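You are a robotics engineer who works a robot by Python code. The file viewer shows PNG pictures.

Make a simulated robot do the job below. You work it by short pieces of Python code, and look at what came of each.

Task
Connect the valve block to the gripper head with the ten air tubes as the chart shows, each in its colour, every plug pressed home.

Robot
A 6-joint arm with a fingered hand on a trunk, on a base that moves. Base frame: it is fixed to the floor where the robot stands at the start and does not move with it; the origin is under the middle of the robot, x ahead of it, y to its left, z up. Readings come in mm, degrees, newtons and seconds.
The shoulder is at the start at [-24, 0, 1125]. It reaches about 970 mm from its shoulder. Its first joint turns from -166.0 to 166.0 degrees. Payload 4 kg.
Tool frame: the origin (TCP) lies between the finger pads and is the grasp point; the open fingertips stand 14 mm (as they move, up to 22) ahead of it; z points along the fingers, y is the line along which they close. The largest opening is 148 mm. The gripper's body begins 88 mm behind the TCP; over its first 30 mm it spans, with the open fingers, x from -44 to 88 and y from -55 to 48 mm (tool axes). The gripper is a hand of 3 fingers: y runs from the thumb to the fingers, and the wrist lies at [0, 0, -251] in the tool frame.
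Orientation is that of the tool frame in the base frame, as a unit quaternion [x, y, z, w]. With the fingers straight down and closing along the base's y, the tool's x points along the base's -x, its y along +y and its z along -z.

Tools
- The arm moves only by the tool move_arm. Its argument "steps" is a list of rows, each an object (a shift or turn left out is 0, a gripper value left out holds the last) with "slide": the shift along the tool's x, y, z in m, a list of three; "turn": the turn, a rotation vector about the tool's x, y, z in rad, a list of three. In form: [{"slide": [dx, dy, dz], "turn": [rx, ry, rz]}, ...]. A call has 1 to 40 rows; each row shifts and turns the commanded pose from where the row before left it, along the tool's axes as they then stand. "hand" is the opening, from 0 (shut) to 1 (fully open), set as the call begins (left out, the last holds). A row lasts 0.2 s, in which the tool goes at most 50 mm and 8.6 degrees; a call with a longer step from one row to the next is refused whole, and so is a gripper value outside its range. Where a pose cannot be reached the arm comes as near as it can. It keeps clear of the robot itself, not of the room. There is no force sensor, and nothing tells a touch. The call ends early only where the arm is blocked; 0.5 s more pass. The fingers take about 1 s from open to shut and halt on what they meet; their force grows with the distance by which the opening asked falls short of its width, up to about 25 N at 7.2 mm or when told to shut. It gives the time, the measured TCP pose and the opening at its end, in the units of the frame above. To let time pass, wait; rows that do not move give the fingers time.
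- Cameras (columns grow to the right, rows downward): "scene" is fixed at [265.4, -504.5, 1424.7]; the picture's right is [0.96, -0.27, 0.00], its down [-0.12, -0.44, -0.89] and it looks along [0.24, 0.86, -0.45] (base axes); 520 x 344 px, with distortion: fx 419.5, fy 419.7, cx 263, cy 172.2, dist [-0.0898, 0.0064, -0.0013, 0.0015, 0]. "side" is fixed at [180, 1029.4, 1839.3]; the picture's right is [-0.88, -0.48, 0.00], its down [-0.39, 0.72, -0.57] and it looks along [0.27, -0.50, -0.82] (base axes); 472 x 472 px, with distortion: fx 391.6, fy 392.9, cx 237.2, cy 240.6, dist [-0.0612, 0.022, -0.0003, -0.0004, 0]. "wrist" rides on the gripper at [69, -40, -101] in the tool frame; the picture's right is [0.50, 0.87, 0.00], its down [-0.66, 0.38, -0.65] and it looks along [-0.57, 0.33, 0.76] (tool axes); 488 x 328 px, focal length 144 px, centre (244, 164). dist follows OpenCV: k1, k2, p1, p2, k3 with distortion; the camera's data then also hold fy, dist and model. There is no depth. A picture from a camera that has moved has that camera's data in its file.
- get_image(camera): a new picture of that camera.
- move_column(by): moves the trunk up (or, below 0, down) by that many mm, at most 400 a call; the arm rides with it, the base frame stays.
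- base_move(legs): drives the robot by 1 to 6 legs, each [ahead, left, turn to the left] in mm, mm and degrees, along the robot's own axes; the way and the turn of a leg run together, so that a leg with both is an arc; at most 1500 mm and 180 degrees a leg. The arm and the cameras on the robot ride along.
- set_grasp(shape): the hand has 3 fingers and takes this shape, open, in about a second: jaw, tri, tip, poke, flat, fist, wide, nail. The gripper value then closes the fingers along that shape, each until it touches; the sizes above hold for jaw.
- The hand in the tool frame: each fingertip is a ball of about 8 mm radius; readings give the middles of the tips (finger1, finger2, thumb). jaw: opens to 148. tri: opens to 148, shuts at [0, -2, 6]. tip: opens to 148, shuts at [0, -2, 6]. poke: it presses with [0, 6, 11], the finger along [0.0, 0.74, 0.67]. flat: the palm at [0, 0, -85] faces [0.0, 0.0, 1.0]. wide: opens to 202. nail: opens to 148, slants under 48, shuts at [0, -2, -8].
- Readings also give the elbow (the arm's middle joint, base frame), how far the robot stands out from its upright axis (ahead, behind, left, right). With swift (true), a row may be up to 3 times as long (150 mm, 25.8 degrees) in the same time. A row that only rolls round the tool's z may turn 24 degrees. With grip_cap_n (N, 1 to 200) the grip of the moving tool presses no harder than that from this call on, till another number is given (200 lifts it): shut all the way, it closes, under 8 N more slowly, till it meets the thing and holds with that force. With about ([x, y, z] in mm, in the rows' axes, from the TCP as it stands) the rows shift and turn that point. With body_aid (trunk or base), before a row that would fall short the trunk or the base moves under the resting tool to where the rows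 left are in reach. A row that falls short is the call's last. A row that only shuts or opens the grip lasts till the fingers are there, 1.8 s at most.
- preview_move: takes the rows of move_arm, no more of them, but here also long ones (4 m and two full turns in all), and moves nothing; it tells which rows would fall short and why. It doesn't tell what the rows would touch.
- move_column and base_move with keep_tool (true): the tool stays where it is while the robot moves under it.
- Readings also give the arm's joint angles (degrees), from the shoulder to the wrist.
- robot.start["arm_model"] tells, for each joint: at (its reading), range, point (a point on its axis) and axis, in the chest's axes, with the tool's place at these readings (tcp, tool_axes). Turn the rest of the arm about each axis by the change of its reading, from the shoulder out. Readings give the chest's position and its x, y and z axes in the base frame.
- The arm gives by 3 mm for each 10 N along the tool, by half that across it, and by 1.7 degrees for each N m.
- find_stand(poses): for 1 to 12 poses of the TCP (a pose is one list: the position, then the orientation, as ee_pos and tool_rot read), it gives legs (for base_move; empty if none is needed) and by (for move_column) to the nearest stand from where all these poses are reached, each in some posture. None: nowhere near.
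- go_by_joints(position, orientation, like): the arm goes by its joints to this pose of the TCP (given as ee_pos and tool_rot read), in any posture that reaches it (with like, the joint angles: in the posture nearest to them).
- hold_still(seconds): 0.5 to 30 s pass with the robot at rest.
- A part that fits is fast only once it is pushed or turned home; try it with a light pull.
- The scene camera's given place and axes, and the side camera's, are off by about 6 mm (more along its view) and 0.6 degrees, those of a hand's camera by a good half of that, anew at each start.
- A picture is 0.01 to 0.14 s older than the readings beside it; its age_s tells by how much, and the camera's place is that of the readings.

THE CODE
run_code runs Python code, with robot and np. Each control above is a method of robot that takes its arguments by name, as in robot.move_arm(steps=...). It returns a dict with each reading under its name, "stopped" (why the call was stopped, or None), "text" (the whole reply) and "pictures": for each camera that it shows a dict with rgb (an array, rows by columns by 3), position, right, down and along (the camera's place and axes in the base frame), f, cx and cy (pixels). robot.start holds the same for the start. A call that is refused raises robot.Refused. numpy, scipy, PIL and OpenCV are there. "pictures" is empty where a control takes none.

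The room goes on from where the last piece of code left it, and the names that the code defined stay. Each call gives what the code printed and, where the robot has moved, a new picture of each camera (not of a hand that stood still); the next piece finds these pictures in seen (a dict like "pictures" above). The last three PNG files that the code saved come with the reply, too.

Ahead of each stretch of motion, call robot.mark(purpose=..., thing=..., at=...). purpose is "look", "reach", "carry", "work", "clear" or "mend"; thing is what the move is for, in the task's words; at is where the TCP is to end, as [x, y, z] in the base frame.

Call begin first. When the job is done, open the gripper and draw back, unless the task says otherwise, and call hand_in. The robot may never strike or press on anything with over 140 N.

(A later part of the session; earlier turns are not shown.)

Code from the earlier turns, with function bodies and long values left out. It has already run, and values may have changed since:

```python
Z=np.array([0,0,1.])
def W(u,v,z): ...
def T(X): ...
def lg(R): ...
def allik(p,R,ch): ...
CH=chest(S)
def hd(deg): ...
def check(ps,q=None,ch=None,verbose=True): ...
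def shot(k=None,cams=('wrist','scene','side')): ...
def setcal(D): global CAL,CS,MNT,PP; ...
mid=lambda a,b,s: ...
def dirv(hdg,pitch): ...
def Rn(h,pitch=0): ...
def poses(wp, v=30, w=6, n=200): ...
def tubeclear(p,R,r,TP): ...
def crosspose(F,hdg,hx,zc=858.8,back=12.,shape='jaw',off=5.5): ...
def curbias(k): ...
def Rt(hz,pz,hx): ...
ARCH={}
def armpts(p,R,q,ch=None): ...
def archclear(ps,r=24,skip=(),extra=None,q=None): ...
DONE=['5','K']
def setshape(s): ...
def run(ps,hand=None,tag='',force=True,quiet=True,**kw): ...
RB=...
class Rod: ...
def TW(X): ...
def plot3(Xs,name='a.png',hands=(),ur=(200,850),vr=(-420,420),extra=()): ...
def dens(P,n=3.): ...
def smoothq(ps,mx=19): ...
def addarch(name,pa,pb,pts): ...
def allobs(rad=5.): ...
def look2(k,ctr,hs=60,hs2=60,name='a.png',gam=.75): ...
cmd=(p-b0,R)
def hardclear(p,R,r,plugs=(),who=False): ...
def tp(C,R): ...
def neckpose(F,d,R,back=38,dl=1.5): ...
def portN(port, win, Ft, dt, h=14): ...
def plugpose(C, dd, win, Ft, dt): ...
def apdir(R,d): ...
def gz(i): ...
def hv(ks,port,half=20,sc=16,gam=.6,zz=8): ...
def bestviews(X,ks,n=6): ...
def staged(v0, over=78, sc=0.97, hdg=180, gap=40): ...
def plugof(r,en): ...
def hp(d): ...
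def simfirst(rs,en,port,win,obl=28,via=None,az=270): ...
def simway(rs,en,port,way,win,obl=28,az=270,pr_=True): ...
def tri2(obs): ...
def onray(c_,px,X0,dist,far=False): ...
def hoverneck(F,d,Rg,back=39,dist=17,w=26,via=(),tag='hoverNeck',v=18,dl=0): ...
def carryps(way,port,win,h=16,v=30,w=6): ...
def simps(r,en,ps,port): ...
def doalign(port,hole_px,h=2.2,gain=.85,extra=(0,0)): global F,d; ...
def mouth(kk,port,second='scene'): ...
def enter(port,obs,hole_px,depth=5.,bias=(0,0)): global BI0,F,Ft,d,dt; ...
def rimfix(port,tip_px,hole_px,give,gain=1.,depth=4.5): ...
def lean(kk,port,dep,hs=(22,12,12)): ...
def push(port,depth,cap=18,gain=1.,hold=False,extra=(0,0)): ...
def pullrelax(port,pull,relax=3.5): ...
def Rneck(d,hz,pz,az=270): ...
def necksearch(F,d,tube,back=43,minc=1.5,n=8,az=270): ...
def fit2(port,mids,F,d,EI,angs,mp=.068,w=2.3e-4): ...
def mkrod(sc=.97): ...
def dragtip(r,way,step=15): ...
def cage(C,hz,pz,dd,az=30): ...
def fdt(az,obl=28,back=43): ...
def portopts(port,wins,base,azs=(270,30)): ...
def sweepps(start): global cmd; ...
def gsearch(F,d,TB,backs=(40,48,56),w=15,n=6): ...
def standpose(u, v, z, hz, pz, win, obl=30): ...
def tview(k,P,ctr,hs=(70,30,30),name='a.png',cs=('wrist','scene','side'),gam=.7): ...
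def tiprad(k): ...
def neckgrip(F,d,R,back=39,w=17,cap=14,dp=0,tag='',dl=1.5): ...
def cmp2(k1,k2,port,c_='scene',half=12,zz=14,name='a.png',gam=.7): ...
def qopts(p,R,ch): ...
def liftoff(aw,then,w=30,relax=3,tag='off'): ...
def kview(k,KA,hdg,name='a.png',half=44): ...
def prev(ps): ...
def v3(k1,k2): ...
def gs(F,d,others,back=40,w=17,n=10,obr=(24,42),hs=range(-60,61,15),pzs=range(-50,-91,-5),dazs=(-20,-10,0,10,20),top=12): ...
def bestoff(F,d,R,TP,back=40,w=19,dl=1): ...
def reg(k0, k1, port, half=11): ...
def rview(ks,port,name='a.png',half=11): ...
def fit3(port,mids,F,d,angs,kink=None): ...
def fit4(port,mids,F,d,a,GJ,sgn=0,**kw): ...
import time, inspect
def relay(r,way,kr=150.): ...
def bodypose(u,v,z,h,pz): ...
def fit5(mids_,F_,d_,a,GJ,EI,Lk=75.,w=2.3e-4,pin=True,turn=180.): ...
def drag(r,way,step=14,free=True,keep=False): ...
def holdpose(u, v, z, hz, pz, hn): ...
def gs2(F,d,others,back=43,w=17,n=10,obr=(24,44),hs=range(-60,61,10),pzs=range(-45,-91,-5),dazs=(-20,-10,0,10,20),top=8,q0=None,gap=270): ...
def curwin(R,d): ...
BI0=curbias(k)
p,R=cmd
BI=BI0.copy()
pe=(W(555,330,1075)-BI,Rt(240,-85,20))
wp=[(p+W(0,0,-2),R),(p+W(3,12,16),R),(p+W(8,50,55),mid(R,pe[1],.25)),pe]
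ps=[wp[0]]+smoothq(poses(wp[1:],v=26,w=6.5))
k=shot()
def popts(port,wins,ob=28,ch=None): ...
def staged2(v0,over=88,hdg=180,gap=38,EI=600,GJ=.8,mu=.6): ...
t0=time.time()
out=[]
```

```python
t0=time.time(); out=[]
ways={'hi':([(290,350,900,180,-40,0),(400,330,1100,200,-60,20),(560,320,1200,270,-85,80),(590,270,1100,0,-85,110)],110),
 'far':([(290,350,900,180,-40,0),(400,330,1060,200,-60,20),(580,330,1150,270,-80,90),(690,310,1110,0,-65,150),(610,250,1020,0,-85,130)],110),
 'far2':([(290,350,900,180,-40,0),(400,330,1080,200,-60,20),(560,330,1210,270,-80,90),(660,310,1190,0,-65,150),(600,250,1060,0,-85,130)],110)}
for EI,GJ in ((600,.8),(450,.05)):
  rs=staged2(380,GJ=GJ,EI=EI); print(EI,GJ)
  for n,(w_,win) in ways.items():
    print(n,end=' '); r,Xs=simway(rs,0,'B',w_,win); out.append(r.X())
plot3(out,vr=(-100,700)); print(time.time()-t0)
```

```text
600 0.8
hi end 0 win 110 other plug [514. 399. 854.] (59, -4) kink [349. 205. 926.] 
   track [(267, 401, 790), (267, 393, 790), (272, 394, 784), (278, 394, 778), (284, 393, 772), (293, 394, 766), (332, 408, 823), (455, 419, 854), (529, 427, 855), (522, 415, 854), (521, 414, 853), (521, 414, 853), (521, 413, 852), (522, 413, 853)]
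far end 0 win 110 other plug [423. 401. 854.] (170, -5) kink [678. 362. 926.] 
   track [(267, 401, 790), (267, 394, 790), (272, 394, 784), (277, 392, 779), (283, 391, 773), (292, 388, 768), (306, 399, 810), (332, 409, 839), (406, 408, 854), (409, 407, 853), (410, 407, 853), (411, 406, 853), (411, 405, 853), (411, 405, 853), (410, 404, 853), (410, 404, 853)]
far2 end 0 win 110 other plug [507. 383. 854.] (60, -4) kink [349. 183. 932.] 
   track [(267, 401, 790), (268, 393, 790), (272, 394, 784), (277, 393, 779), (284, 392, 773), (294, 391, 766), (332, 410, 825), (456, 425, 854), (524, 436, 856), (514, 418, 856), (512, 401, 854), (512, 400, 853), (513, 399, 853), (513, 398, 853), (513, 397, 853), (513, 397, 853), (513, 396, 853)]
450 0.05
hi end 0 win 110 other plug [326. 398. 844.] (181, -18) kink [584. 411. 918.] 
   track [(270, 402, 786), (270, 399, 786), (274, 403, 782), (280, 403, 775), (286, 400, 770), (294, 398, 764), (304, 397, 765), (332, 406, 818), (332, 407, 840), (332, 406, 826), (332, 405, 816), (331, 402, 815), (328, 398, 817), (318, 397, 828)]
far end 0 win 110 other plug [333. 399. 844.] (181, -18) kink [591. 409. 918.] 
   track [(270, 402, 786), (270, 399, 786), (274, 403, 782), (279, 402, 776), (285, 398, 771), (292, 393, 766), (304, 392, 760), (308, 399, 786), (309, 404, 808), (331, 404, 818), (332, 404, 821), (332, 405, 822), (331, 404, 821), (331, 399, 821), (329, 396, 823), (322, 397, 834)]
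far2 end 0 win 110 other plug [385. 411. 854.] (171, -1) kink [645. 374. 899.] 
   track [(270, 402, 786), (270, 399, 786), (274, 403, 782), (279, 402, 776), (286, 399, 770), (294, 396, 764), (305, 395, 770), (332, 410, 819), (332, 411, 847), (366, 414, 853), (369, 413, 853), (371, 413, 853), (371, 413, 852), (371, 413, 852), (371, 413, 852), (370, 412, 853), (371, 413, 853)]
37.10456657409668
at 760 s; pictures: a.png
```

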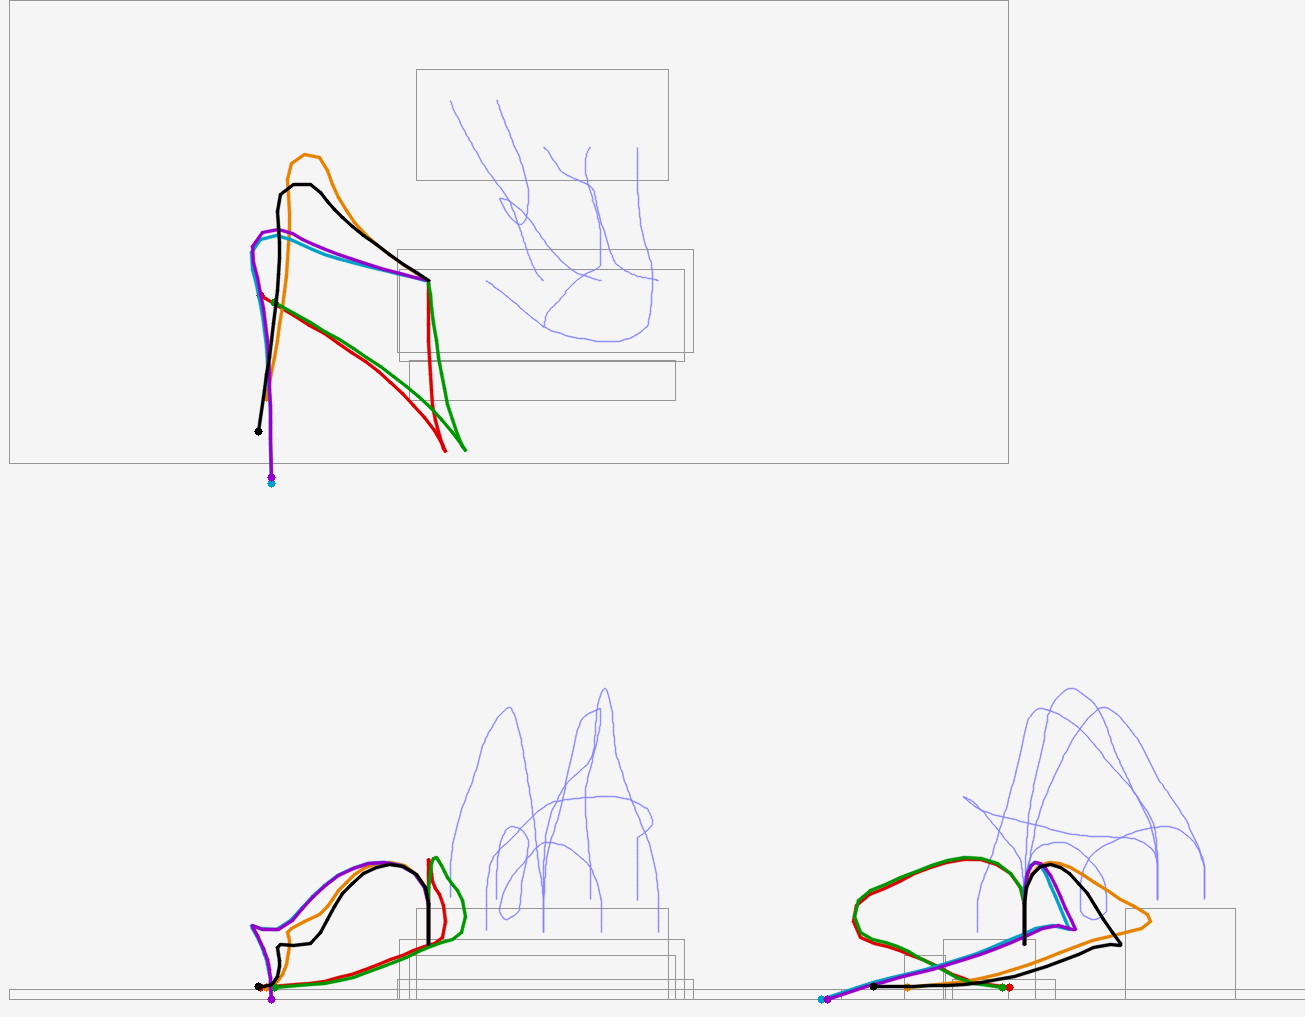

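```python
def bestgrip(F_,d_,back=43,w=17,obr=(22,40)):
    h_,p_=hp(d_); best=(-99,)
    for dh_ in range(-60,61,20):
        for pz in range(-45,-91,-9):
            R=Rneck(d_,h_+dh_,pz,270); ob=np.degrees(np.arccos(d_@R[:,2]))
            if obr[0]<=ob<=obr[1]:
                p,_=neckpose(F_,d_,R,back=back,dl=0); best=max(best,(round(float(hardclear(p,R,8+w/2,())),1),round(ob),(h_+dh_)%360,pz))
    return best
def simq(rs,en,port,way,win):
    r,Xs=simway(rs,en,port,way,win,pr_=False); F2,d2=plugof(r,1-en); print('   other',T(F2).round(),hp(d2),'kink',r.X()[14].round(),'grip',bestgrip(F2,d2),'step %.2f'%r.step); return r
t0=time.time(); out=[]
for v0,hdg,over in ((500,180,80),(570,180,80),(520,150,85),(590,150,85)):
  print(v0,hdg,over)
  for EI,GJ in ((600,.8),(450,.05)):
    rs=staged2(v0,over=over,hdg=hdg,GJ=GJ,EI=EI); Fs=T(plugof(rs,0)[0])
    r=simq(rs,0,'B',[(Fs[0]+20,Fs[1]-20,890,hdg+5,-35,hdg-175),(400,(v0+224)/2,970,hdg+40,-55,40),(490,255,980,250,-80,70)],80); out.append(r.X())
plot3(out[:4],vr=(-100,700)); plot3(out[4:],'b.png',vr=(-100,700)); print(time.time()-t0)
```

```text
500 180 80
   other [302. 525. 807.] (143, -43) kink [511. 428. 943.] grip (-9.8, 39, 123, -81) step 0.01
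   other [308. 547. 799.] (139, -52) kink [484. 419. 944.] grip (-9.8, 34, 79, -81) step 0.04
570 180 80
   other [302. 529. 808.] (143, -42) kink [512. 427. 939.] grip (-9.2, 36, 103, -72) step 0.03
   other [309. 586. 805.] (130, -45) kink [465. 408. 919.] grip (-9.0, 38, 70, -63) step 0.00
520 150 85
   other [302. 529. 808.] (143, -42) kink [510. 428. 943.] grip (-9.2, 36, 103, -72) step 0.03
   other [308. 569. 803.] (135, -48) kink [476. 409. 922.] grip (-9.2, 36, 75, -72) step 0.01
590 150 85
   other [302. 529. 808.] (143, -42) kink [511. 428. 941.] grip (-9.2, 36, 103, -72) step 0.04
   other [309. 586. 805.] (130, -45) kink [463. 405. 915.] grip (-9.0, 38, 70, -63) step 0.01
30.08764123916626
at 760 s; pictures: a.png, b.png
```

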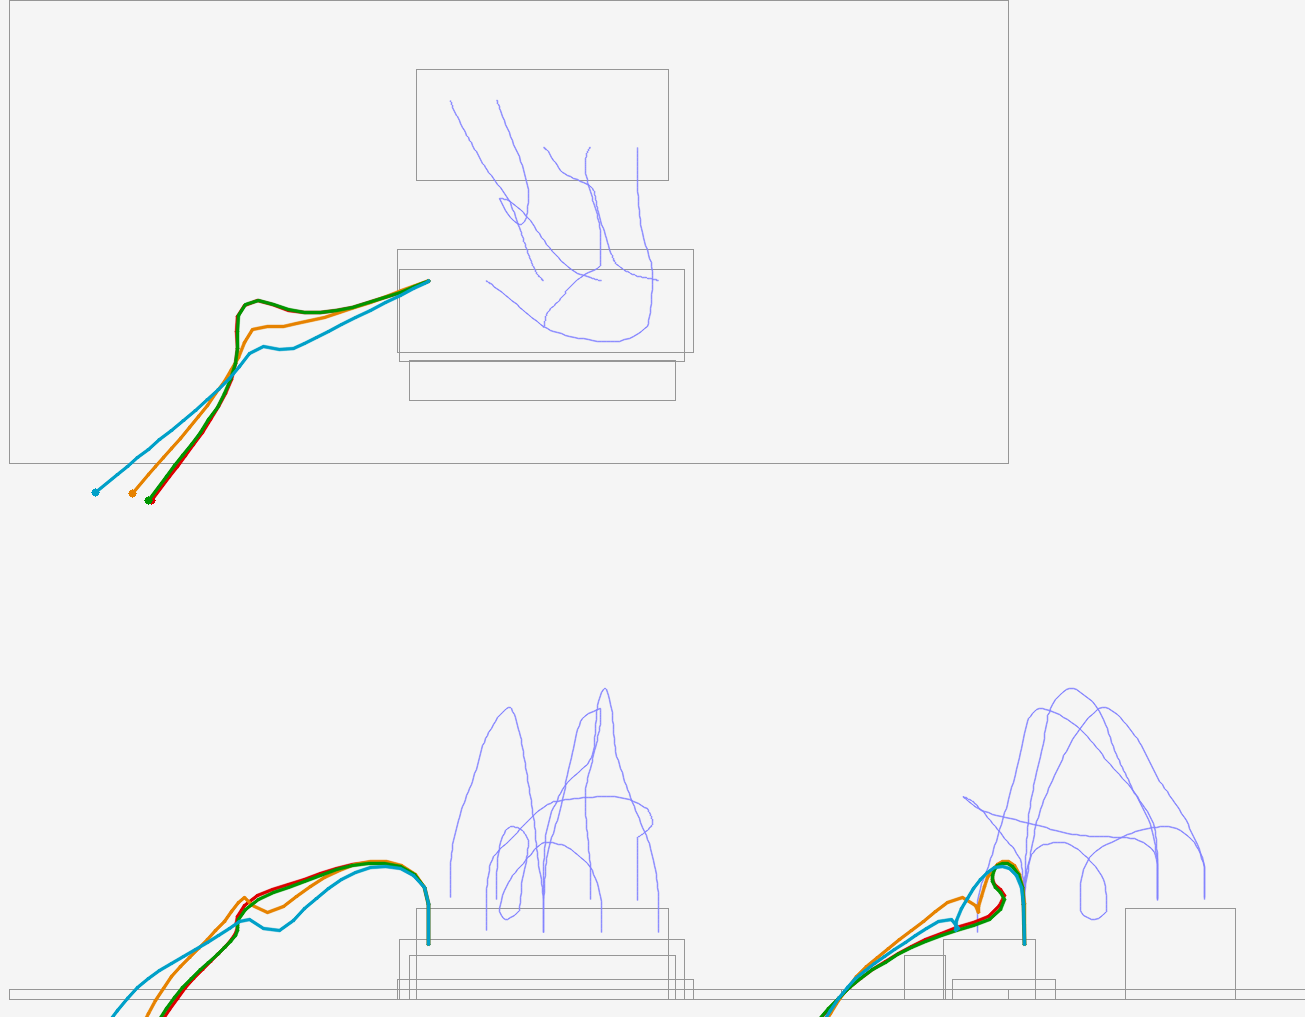

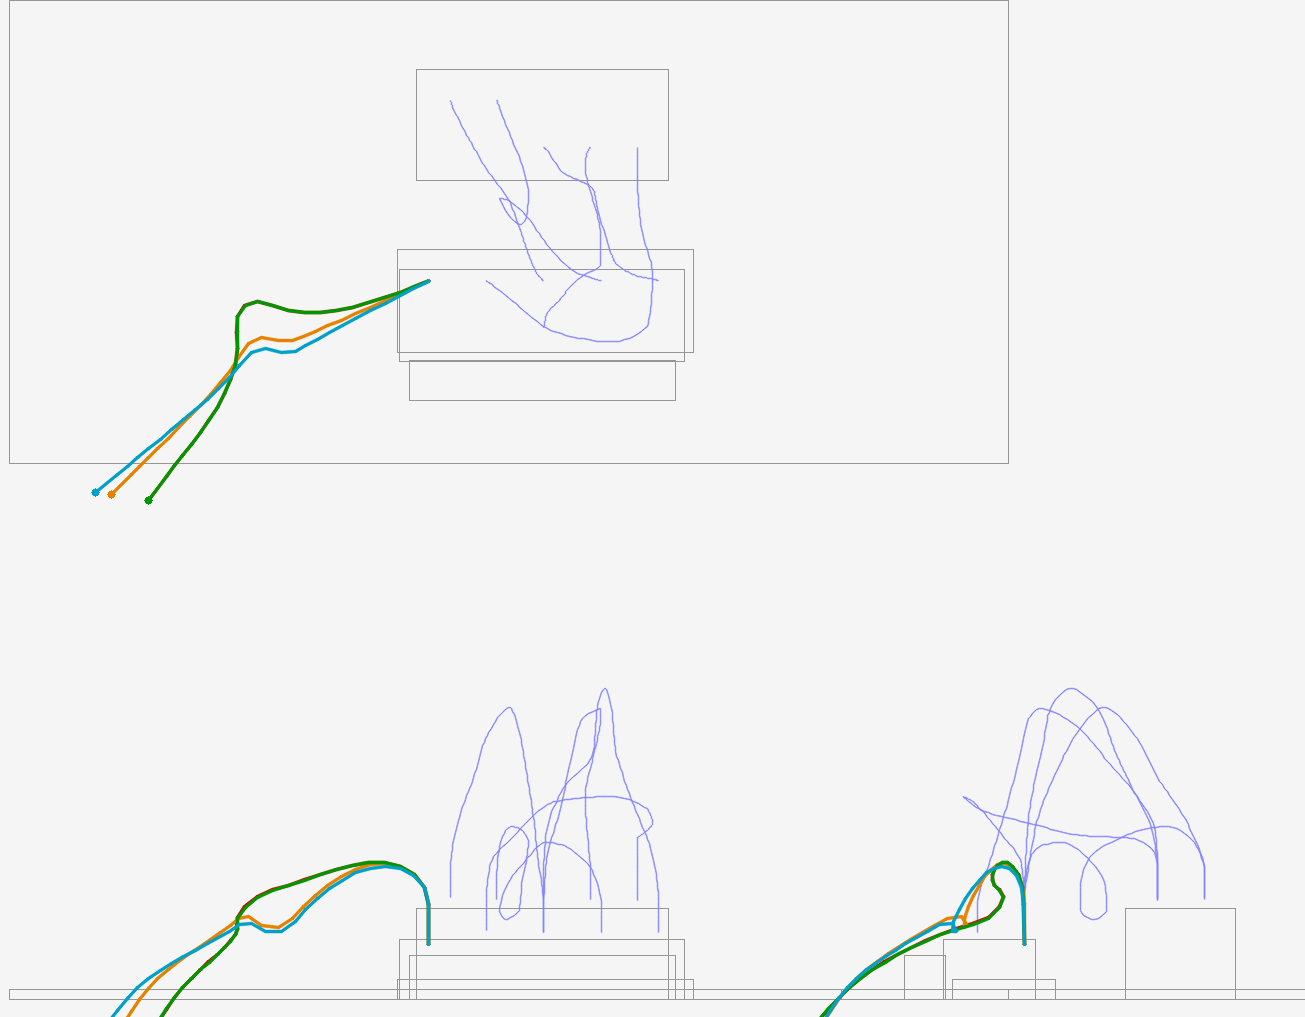

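```python
RB0=list(RB)
RB[3]=((405,203,800),(450,245,888))
RB+= [((405,-52,800),(450,-12,888)),((419,86,800),(450,106,884)),((419,150,800),(450,170,884))]
def hardobs():
    O=[]
    for n in DONE:
        t=T(PP[n]); O+=[[t[0],t[1],t[2]+z_,7.5] for z_ in range(0,60,5)]
    return np.array(O)
def stagedH(ap,hdg=95,gap=38,EI=600,GJ=.8,mu=.6,zk=912,run_=268):
    a=T(hd(hdg))[:2]; n=np.array([-a[1],a[0]]); ap=np.array(ap,float); tip=ap+a*run_
    r=Rod(EI=EI,mp=.068,w=2.3e-4,GJ=GJ,mu=mu); r.L=r.L.copy(); r.L[1:-1]*=.97
    P=[tip+n*gap/2,ap+a*150+n*21,ap+a*60+n*24,ap+a*15+n*19,ap,ap+a*15-n*19,ap+a*60-n*24,ap+a*150-n*21,tip-n*gap/2]; P=np.c_[np.array(P),[854.5,zk,zk,zk,zk,zk,zk,zk,854.5]]
    r.setcurve(P,np.r_[-n,0]); r.obs=allobs(); r.hand=hardobs()
    for _ in range(20): r.relax(8)
    return r
t0=time.time(); out=[]
for ap,hdg in (((455,105),90),((455,135),90),((445,105),80),((470,125),100)):
  for EI,GJ in ((600,.8),(400,.05)):
    rs=stagedH(ap,hdg,EI=EI,GJ=GJ); out.append(rs); print(ap,hdg,EI,[(T(plugof(rs,e)[0]).round(),hp(plugof(rs,e)[1])) for e in (0,1)],rs.X()[14].round())
plot3([o.X() for o in out[::2]],vr=(-100,700)); print(time.time()-t0)
```

```text
(455, 105) 90 600 [(array([436., 371., 856.]), (89, -12)), (array([474., 364., 859.]), (91, -24))] [452. 112. 910.]
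(455, 105) 90 400 [(array([436., 370., 855.]), (89, -10)), (array([474., 364., 859.]), (91, -24))] [452. 112. 910.]
(455, 135) 90 600 [(array([436., 397., 855.]), (88, -7)), (array([474., 396., 857.]), (92, -15))] [455. 142. 920.]
(455, 135) 90 400 [(array([435., 395., 854.]), (88, -5)), (array([473., 396., 856.]), (91, -13))] [458. 141. 917.]
(445, 105) 80 600 [(array([471., 363., 859.]), (79, -24)), (array([508., 357., 859.]), (81, -24))] [446. 111. 924.]
(445, 105) 80 400 [(array([471., 363., 859.]), (79, -24)), (array([508., 356., 859.]), (81, -24))] [445. 111. 909.]
(470, 125) 100 600 [(array([405., 379., 856.]), (98, -11)), (array([444., 384., 858.]), (102, -20))] [470. 130. 917.]
(470, 125) 100 400 [(array([406., 379., 855.]), (98, -9)), (array([443., 383., 858.]), (101, -19))] [470. 130. 914.]
9.904501676559448
at 760 s; pictures: a.png
```

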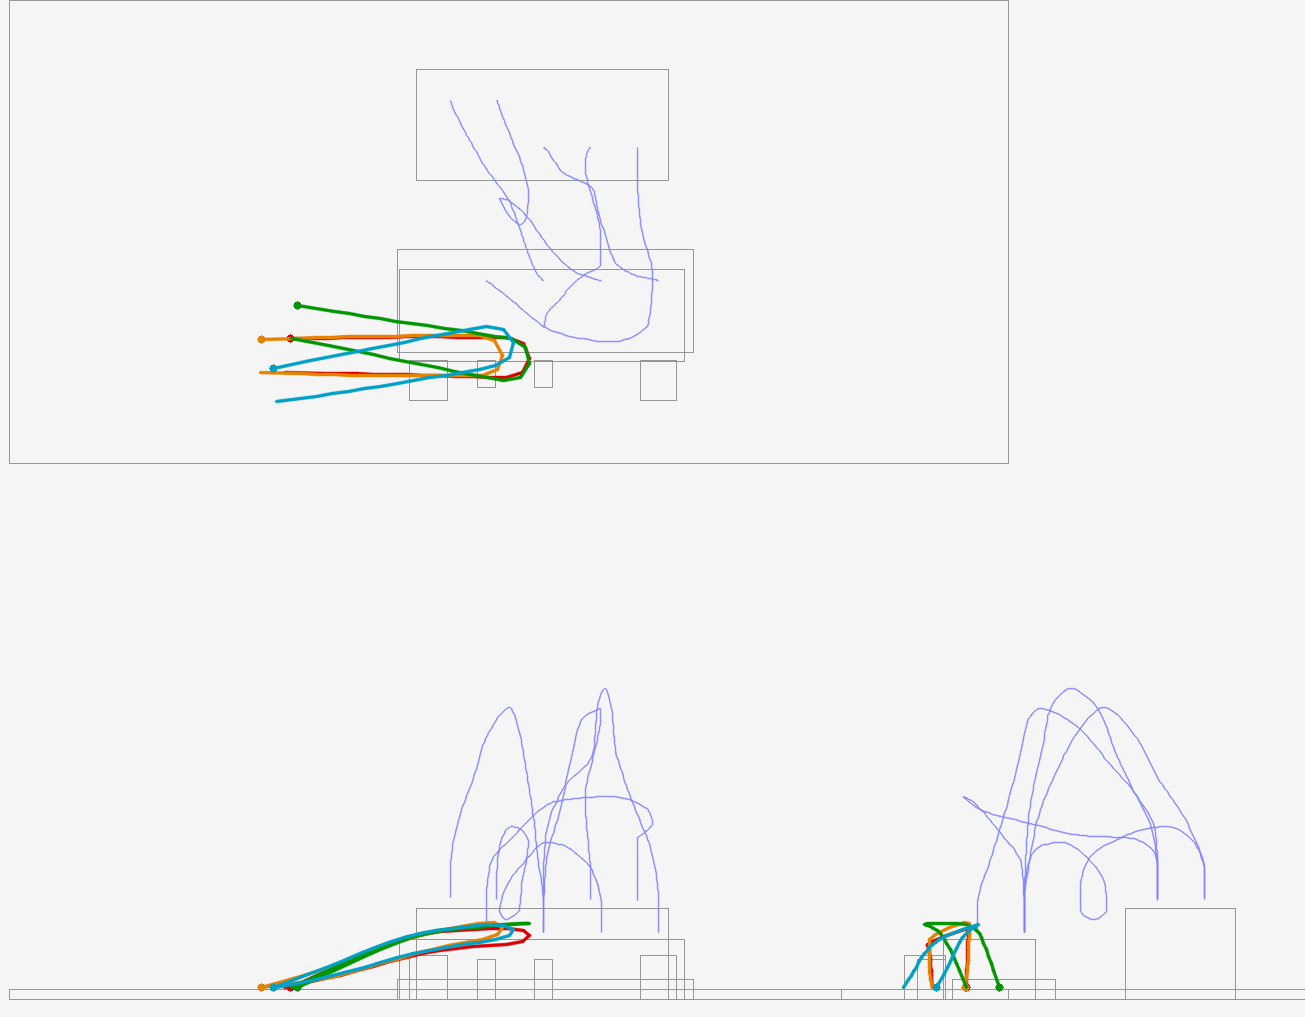

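```python
t0=time.time(); out=[]
def simwayH(rs,en,port,way,win,obl=28):
    r,Xs=simway(rs,en,port,way,win,obl=obl,pr_=False); F2,d2=plugof(r,1-en); print('   other',T(F2).round(),hp(d2),'kink',r.X()[14].round(),'grip',bestgrip(F2,d2,obr=(22,44)),'step %.2f'%r.step); return r,Xs
for ap,hdg in (((445,105),80),((450,120),85)):
  for EI,GJ in ((650,.8),(400,.05)):
    rs=stagedH(ap,hdg,EI=EI,GJ=GJ); Fs=T(plugof(rs,1)[0]); print(ap,EI)
    for win in (240,290):
        r,Xs=simwayH(rs,1,'B',[(Fs[0]+5,Fs[1]-10,920,hdg,-40,hdg+180),(535,280,985,hdg,-70,(hdg+180+win)/2)],win); out.append(r.X())
plot3(out[:4],vr=(-100,700)); plot3(out[4:],'b.png',vr=(-100,700)); print(time.time()-t0)
```

```text
(445, 105) 650
   other [470. 360. 855.] (68, -9) kink [358. 138. 954.] grip (-7.4, 40, 48, -45) step 0.01
   other [471. 356. 856.] (73, -12) kink [365. 132. 955.] grip (-4.3, 37, 53, -45) step 0.01
(445, 105) 400
   other [472. 360. 856.] (79, -13) kink [389. 113. 919.] grip (-3.8, 36, 59, -45) step 0.01
   other [472. 360. 856.] (79, -13) kink [390. 112. 918.] grip (-3.7, 36, 59, -45) step 0.01
(450, 120) 650
   other [452. 378. 855.] (76, -9) kink [356. 147. 949.] grip (-5.4, 36, 76, -45) step 0.00
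   other [454. 370. 855.] (79, -9) kink [364. 138. 946.] grip (-7.1, 40, 59, -45) step 0.00
(450, 120) 400
   other [456. 379. 855.] (87, -9) kink [385. 128. 912.] grip (-6.7, 36, 87, -45) step 0.02
   other [456. 379. 855.] (87, -9) kink [386. 128. 912.] grip (-6.7, 36, 87, -45) step 0.03
29.49074625968933
at 760 s; pictures: a.png, b.png
```

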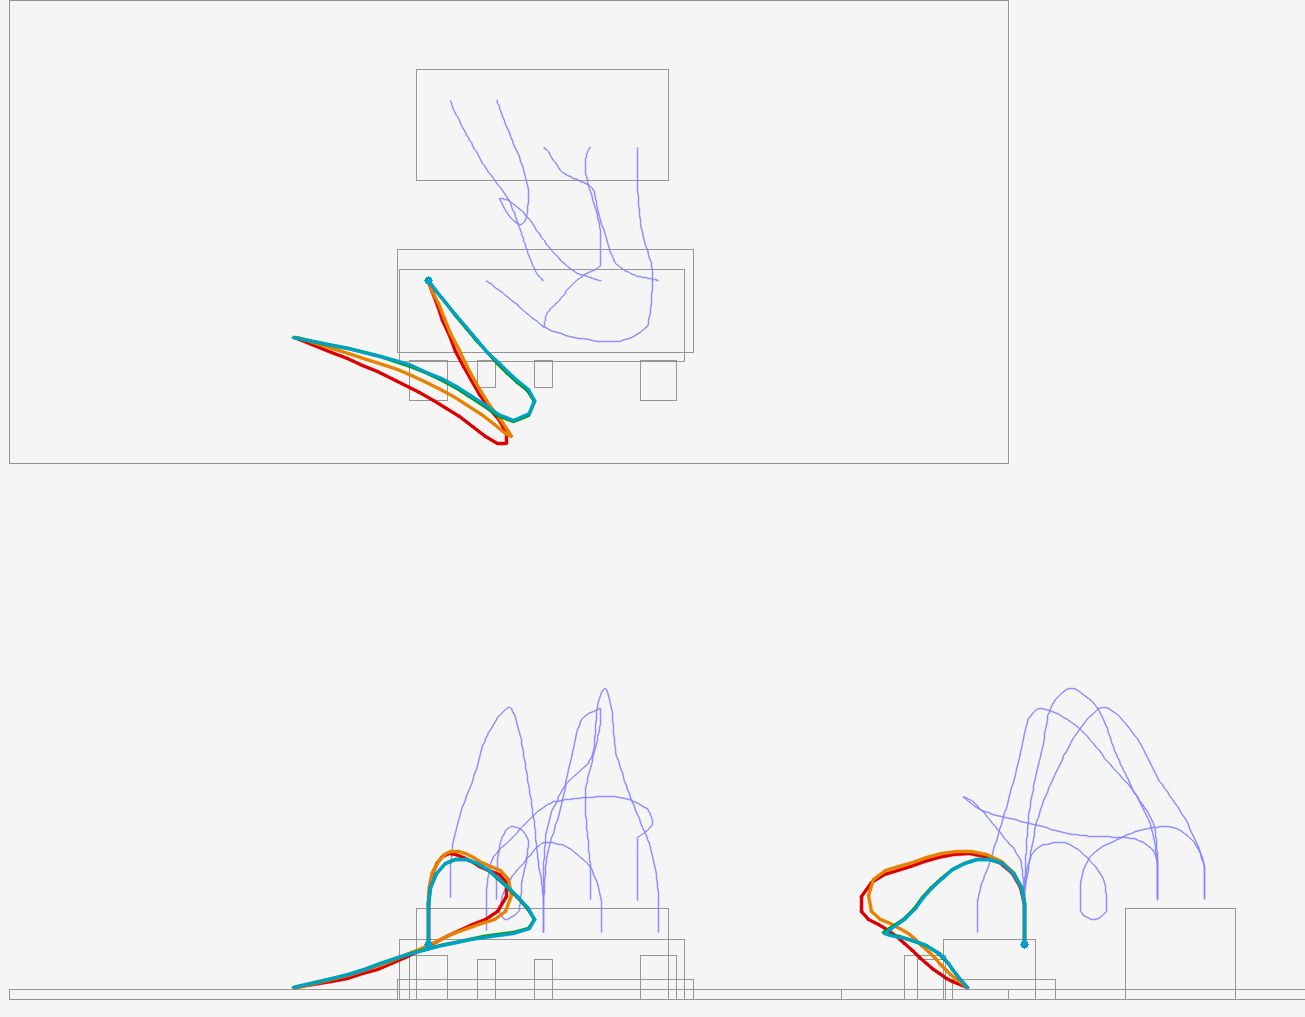

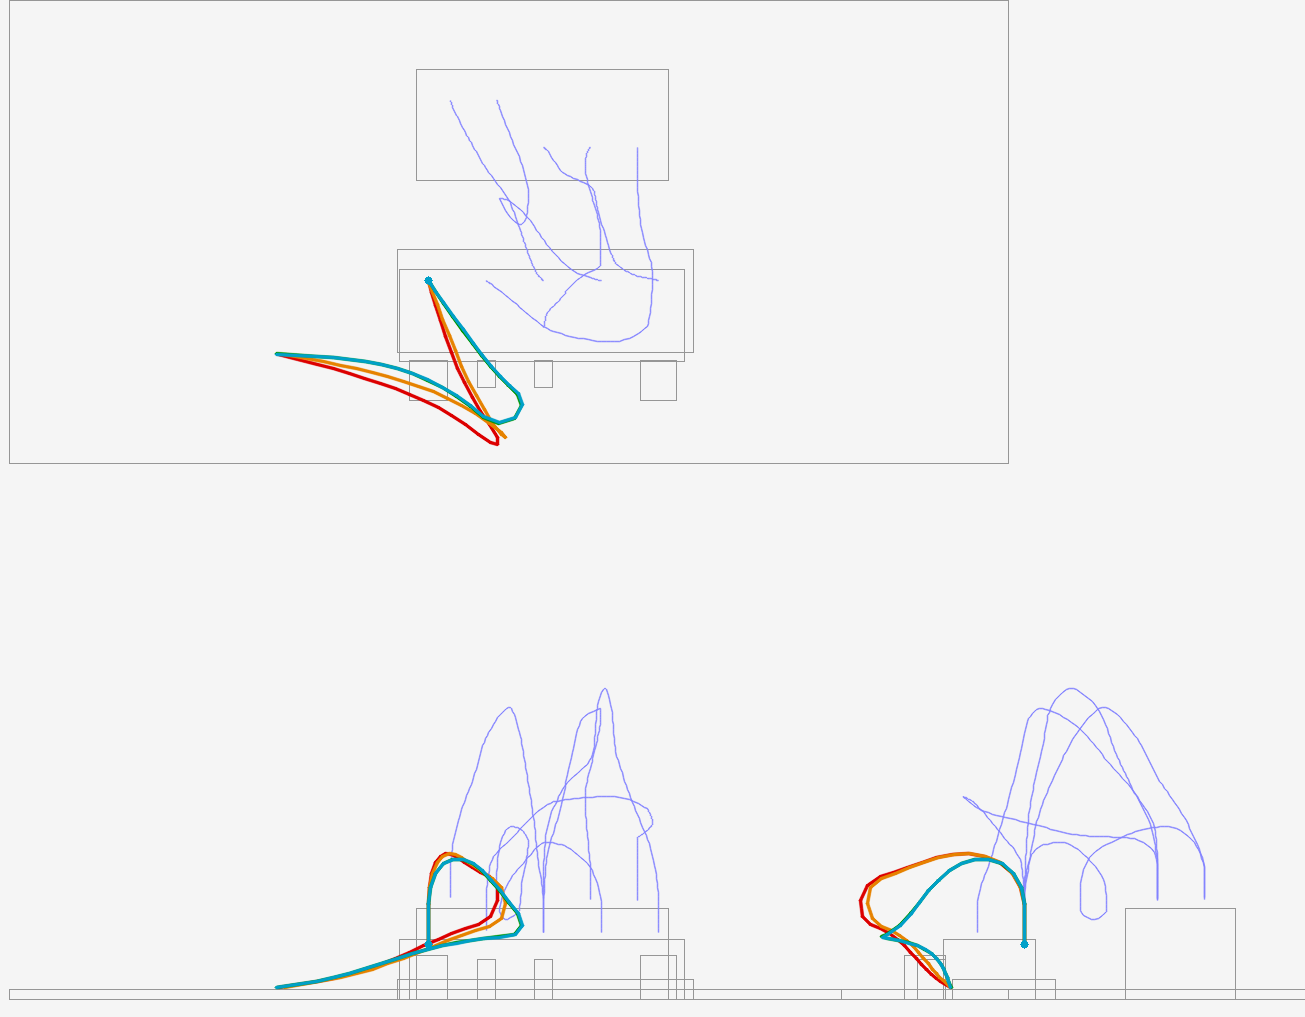

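```python
def bestgrip(F_,d_,back=43,w=15,obr=(22,46),others=None):
    F_=F_.copy(); F_[2]=max(F_[2],856.9) if T(F_)[0]>335 else F_[2]
    h_,p_=hp(d_); best=(-99,)
    for dh_ in range(-45,46,15):
        for pz in range(-48,-91,-3):
            R=Rneck(d_,h_+dh_,pz,270); ob=np.degrees(np.arccos(d_@R[:,2]))
            if obr[0]<=ob<=obr[1]:
                p,_=neckpose(F_,d_,R,back=back,dl=.5); c=hardclear(p,R,8+w/2,(),True); t=99 if others is None else round(float(tubeclear(p,R,8+w/2,others)),1); best=max(best,(min(c[0],t),c[1] if c[0]<t else 'tube',round(ob),(h_+dh_)%360,pz))
    return best
for pz in (-8,-10,-12,-15,-20): print(pz,bestgrip(W(500,450,856.9+max(0,-pz-14)*.24),dirv(90,pz)))
t0=time.time(); out=[]
for ap,hdg in (((415,120),60),((425,135),62),((400,135),50)):
  for EI,GJ in ((650,.8),(400,.05)):
    rs=stagedH(ap,hdg,EI=EI,GJ=GJ); Fs=T(plugof(rs,1)[0]); print(ap,hdg,EI,[(T(plugof(rs,e)[0]).round(),hp(plugof(rs,e)[1]),bestgrip(*plugof(rs,e),others=TW(dens(rs.X()[:12] if e else rs.X()[-12:],4)))) for e in (0,1)])
    r,Xs=simwayH(rs,1,'B',[(Fs[0],Fs[1]-10,920,hdg,-40,hdg+180),(550,275,985,hdg,-70,hdg+185)],250); out+=[rs.X(),r.X()]
plot3(out[:4],vr=(-100,700)); plot3(out[8:],'b.png',vr=(-100,700)); print(time.time()-t0)
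```

```text
-8 (-0.2, 'table', 46, 90, -54)
-10 (1.3, 'table', 44, 90, -54)
-12 (3.1, 'table', 45, 90, -57)
-15 (5.8, 'table', 45, 90, -60)
-20 (11.3, 'table', 46, 90, -66)
(415, 120) 60 650 [(array([528., 354., 859.]), (59, -24), (8.7, 'table', 45, 14, -54)), (array([561., 333., 860.]), (61, -29), (0.3, 'tube', 44, 46, -72))]
   other [525. 349. 855.] (49, -9) kink [346. 174. 951.] grip (-6.5, 'head', 41, 34, -48) step 0.01
(415, 120) 60 400 [(array([528., 354., 859.]), (59, -24), (9.6, 'table', 46, 14, -57)), (array([561., 333., 860.]), (61, -29), (-0.2, 'head', 43, 61, -72))]
   other [528. 350. 858.] (61, -22) kink [368. 151. 933.] grip (8.9, 'table', 43, 31, -60) step 0.03
(425, 135) 62 650 [(array([530., 373., 858.]), (61, -19), (6.0, 'tube', 46, 31, -60)), (array([564., 354., 859.]), (63, -24), (6.2, 'head', 43, 78, -66))]
   other [525. 365. 854.] (50, -7) kink [344. 190. 946.] grip (-1.0, 'table', 44, 50, -51) step 0.00
(425, 135) 62 400 [(array([530., 373., 858.]), (61, -19), (5.0, 'table', 44, 31, -57)), (array([564., 354., 859.]), (63, -24), (7.5, 'tube', 46, 78, -69))]
   other [531. 368. 857.] (64, -18) kink [367. 172. 927.] grip (7.9, 'table', 42, 64, -60) step 0.03
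(400, 135) 50 650 [(array([552., 347., 858.]), (48, -20), (4.5, 'tube', 41, 18, -54)), (array([582., 320., 860.]), (51, -29), (5.0, 'head', 44, 36, -72))]
   other [548. 343. 855.] (40, -8) kink [342. 200. 948.] grip (-4.4, 'head', 42, 25, -48) step 0.01
(400, 135) 50 400 [(array([552., 347., 858.]), (48, -19), (3.8, 'tube', 42, 18, -54)), (array([582., 320., 860.]), (51, -29), (5.0, 'head', 46, 51, -75))]
   other [553. 345. 857.] (50, -17) kink [362. 174. 932.] grip (2.8, 'table', 43, 20, -54) step 0.04
25.441916704177856
at 760 s; pictures: a.png, b.png
```

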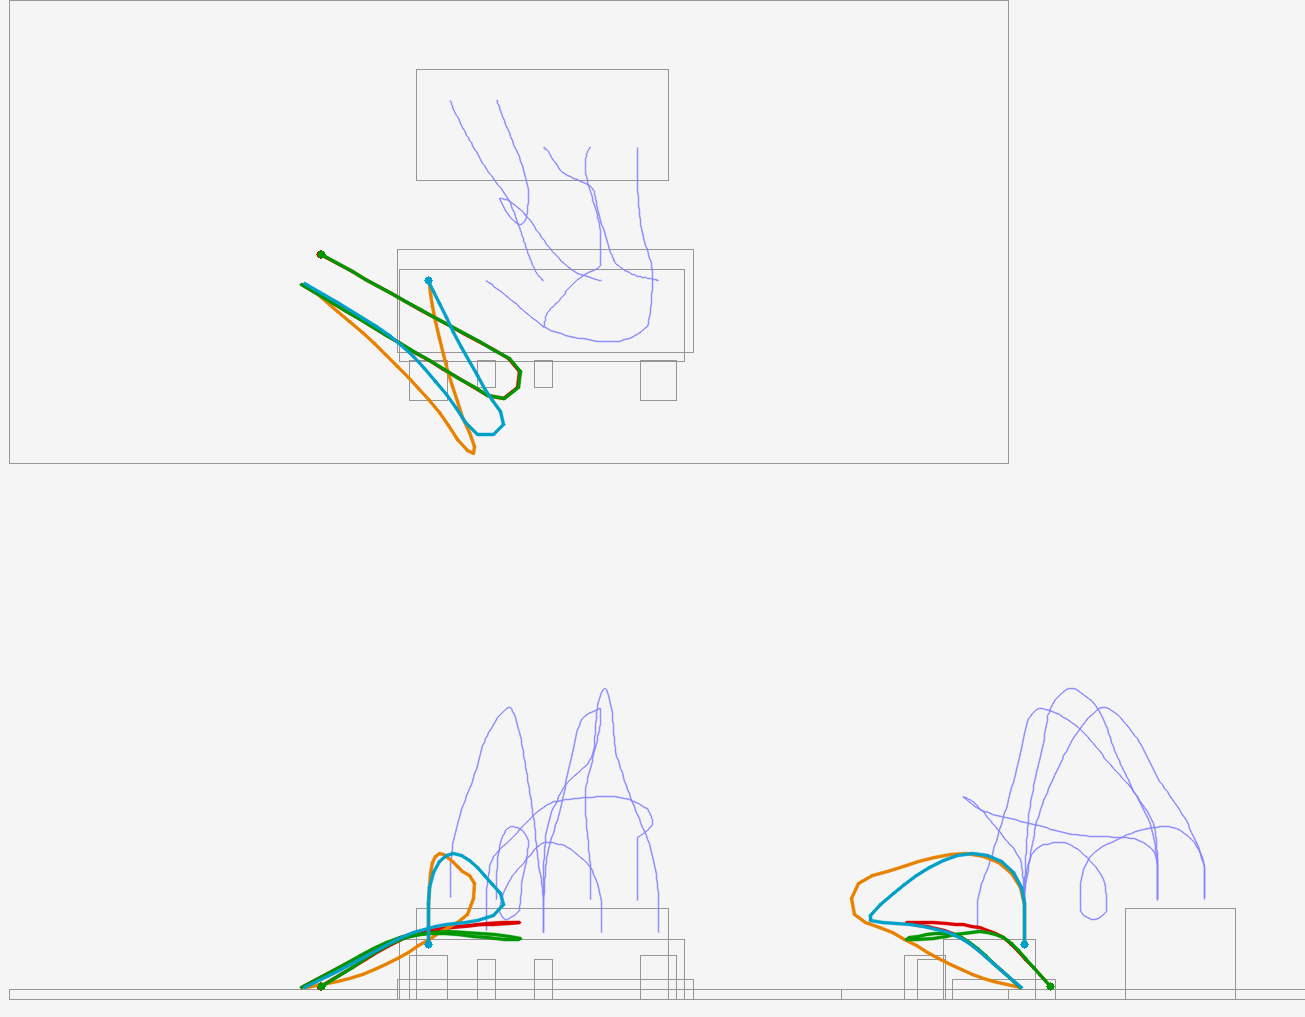

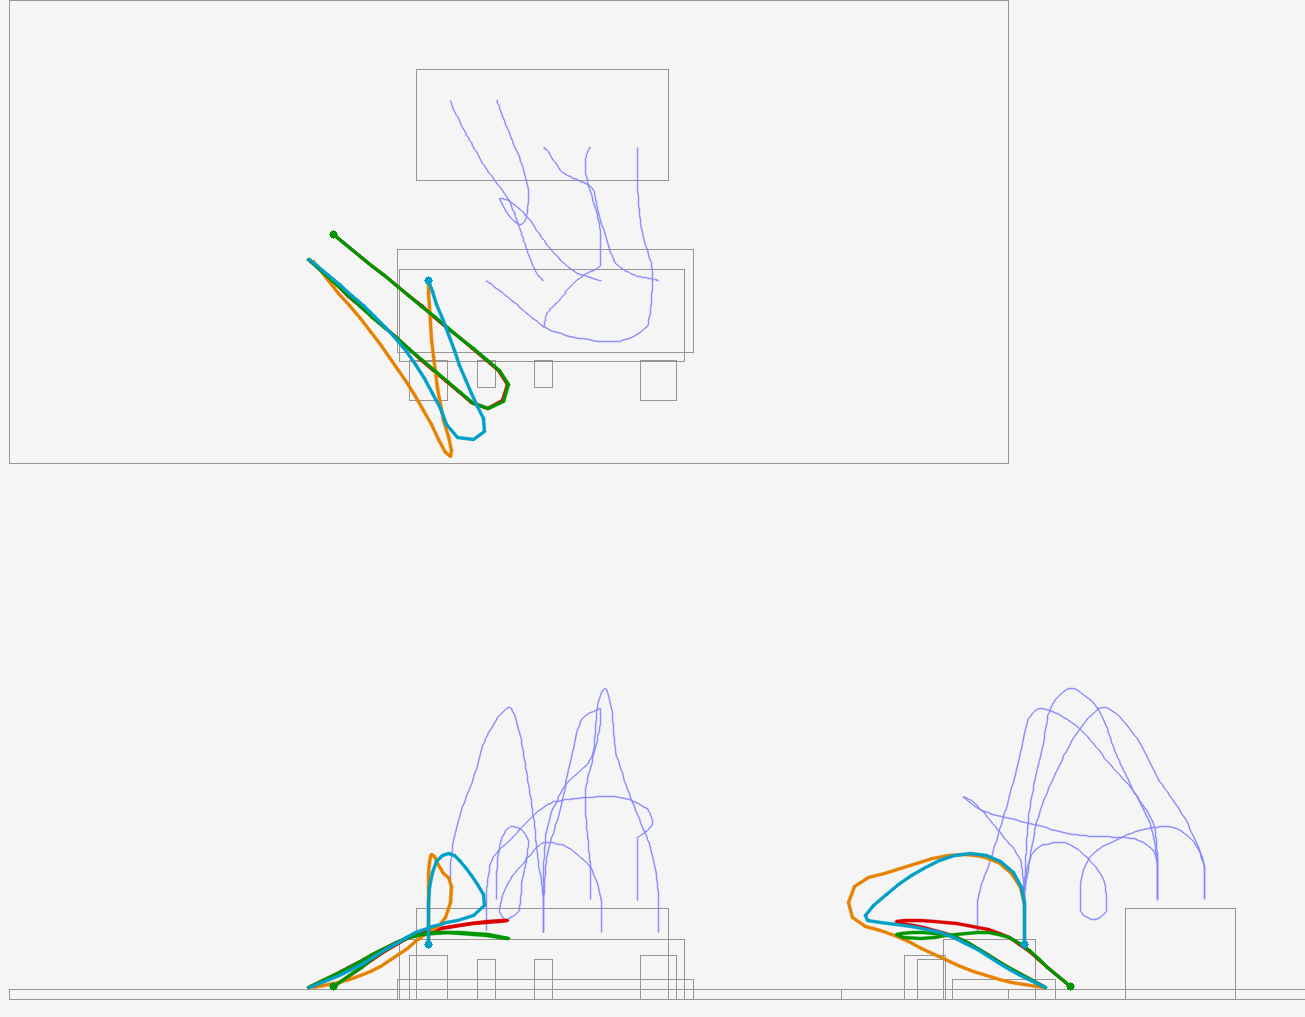

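```python
KA=W(492,639.5,854); BI=W(5,2,-4.7)
g=crosspose(KA,7,187,854.5,back=0,shape='nail',off=3); print(hp(-g[1][:,1]))
hov=(g[0]+Z*26,g[1])
ps=smoothq(poses([(W(510,560,990)-BI,Rn(120)),(g[0]+Z*60,g[1]),hov],v=36,w=9)); check(ps); prev(ps); print(np.degrees(np.linalg.norm(lg(ps[3][1]@ps[2][1].T))))
```

```text
(277, 0)
rows 22 ik True margin 49 maxdq 8 min|j5| 58 clear 42 table:fing q [-57.  55.  63.  -8.  58. -37.]
preview: every row is in reach | fingertips at the last pose, as now bent (base frame): [[96.0, 799.0, 866.0], [125.0, 820.0, 866.0], [129.0, 783.0, 866.0]]
8.720382689879541
at 760 s; pictures: scene, wrist, side
```

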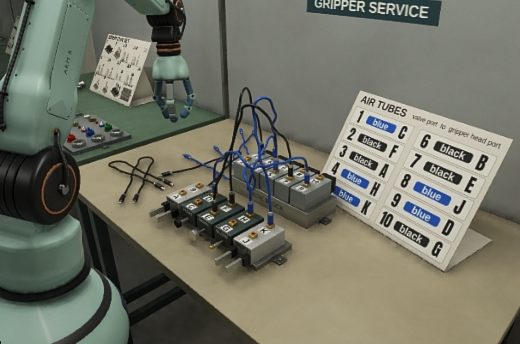

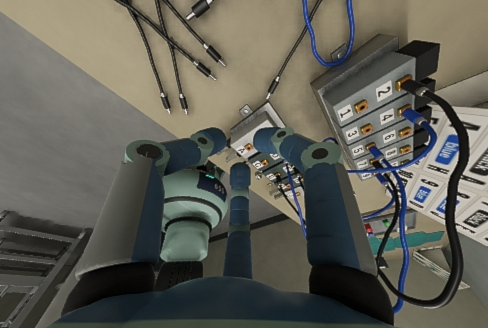

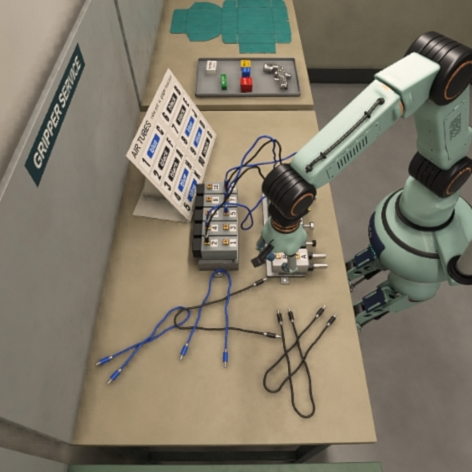

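```python
ps=smoothq(poses([(W(510,560,990)-BI,Rn(120)),(g[0]+Z*60,g[1]),hov],v=36,w=8))
robot.mark(purpose='reach',thing='black tube for port 6 to port B',at=[float(x) for x in g[0]])
setshape('nail')
k=run(ps,hand=22/148,tag='hoverK6'); k=shot(); print(T(curbias(k)).round(1))
kview(k,KA,7); look2(k,(560,70,1030),hs=60,hs2=68,name='b.png')
```

```text
t=766.4 stop: None TCP(uvz) [494.97 640.28 871.  ] err(uvz) [ 8.33 -0.19 -6.2 ] rot [-0.22  0.04  0.06] w 21.4 [[16.8, 8.6, -7.7], [-16.4, 8.6, -7.9], [0.8, -18.6, -7.8]] q [-56.  57.  61.  -8.  58. -37.]
[ 8.4 -0.7 -5.9]
at 766 s; pictures: scene, wrist, side, a.png, b.png
```

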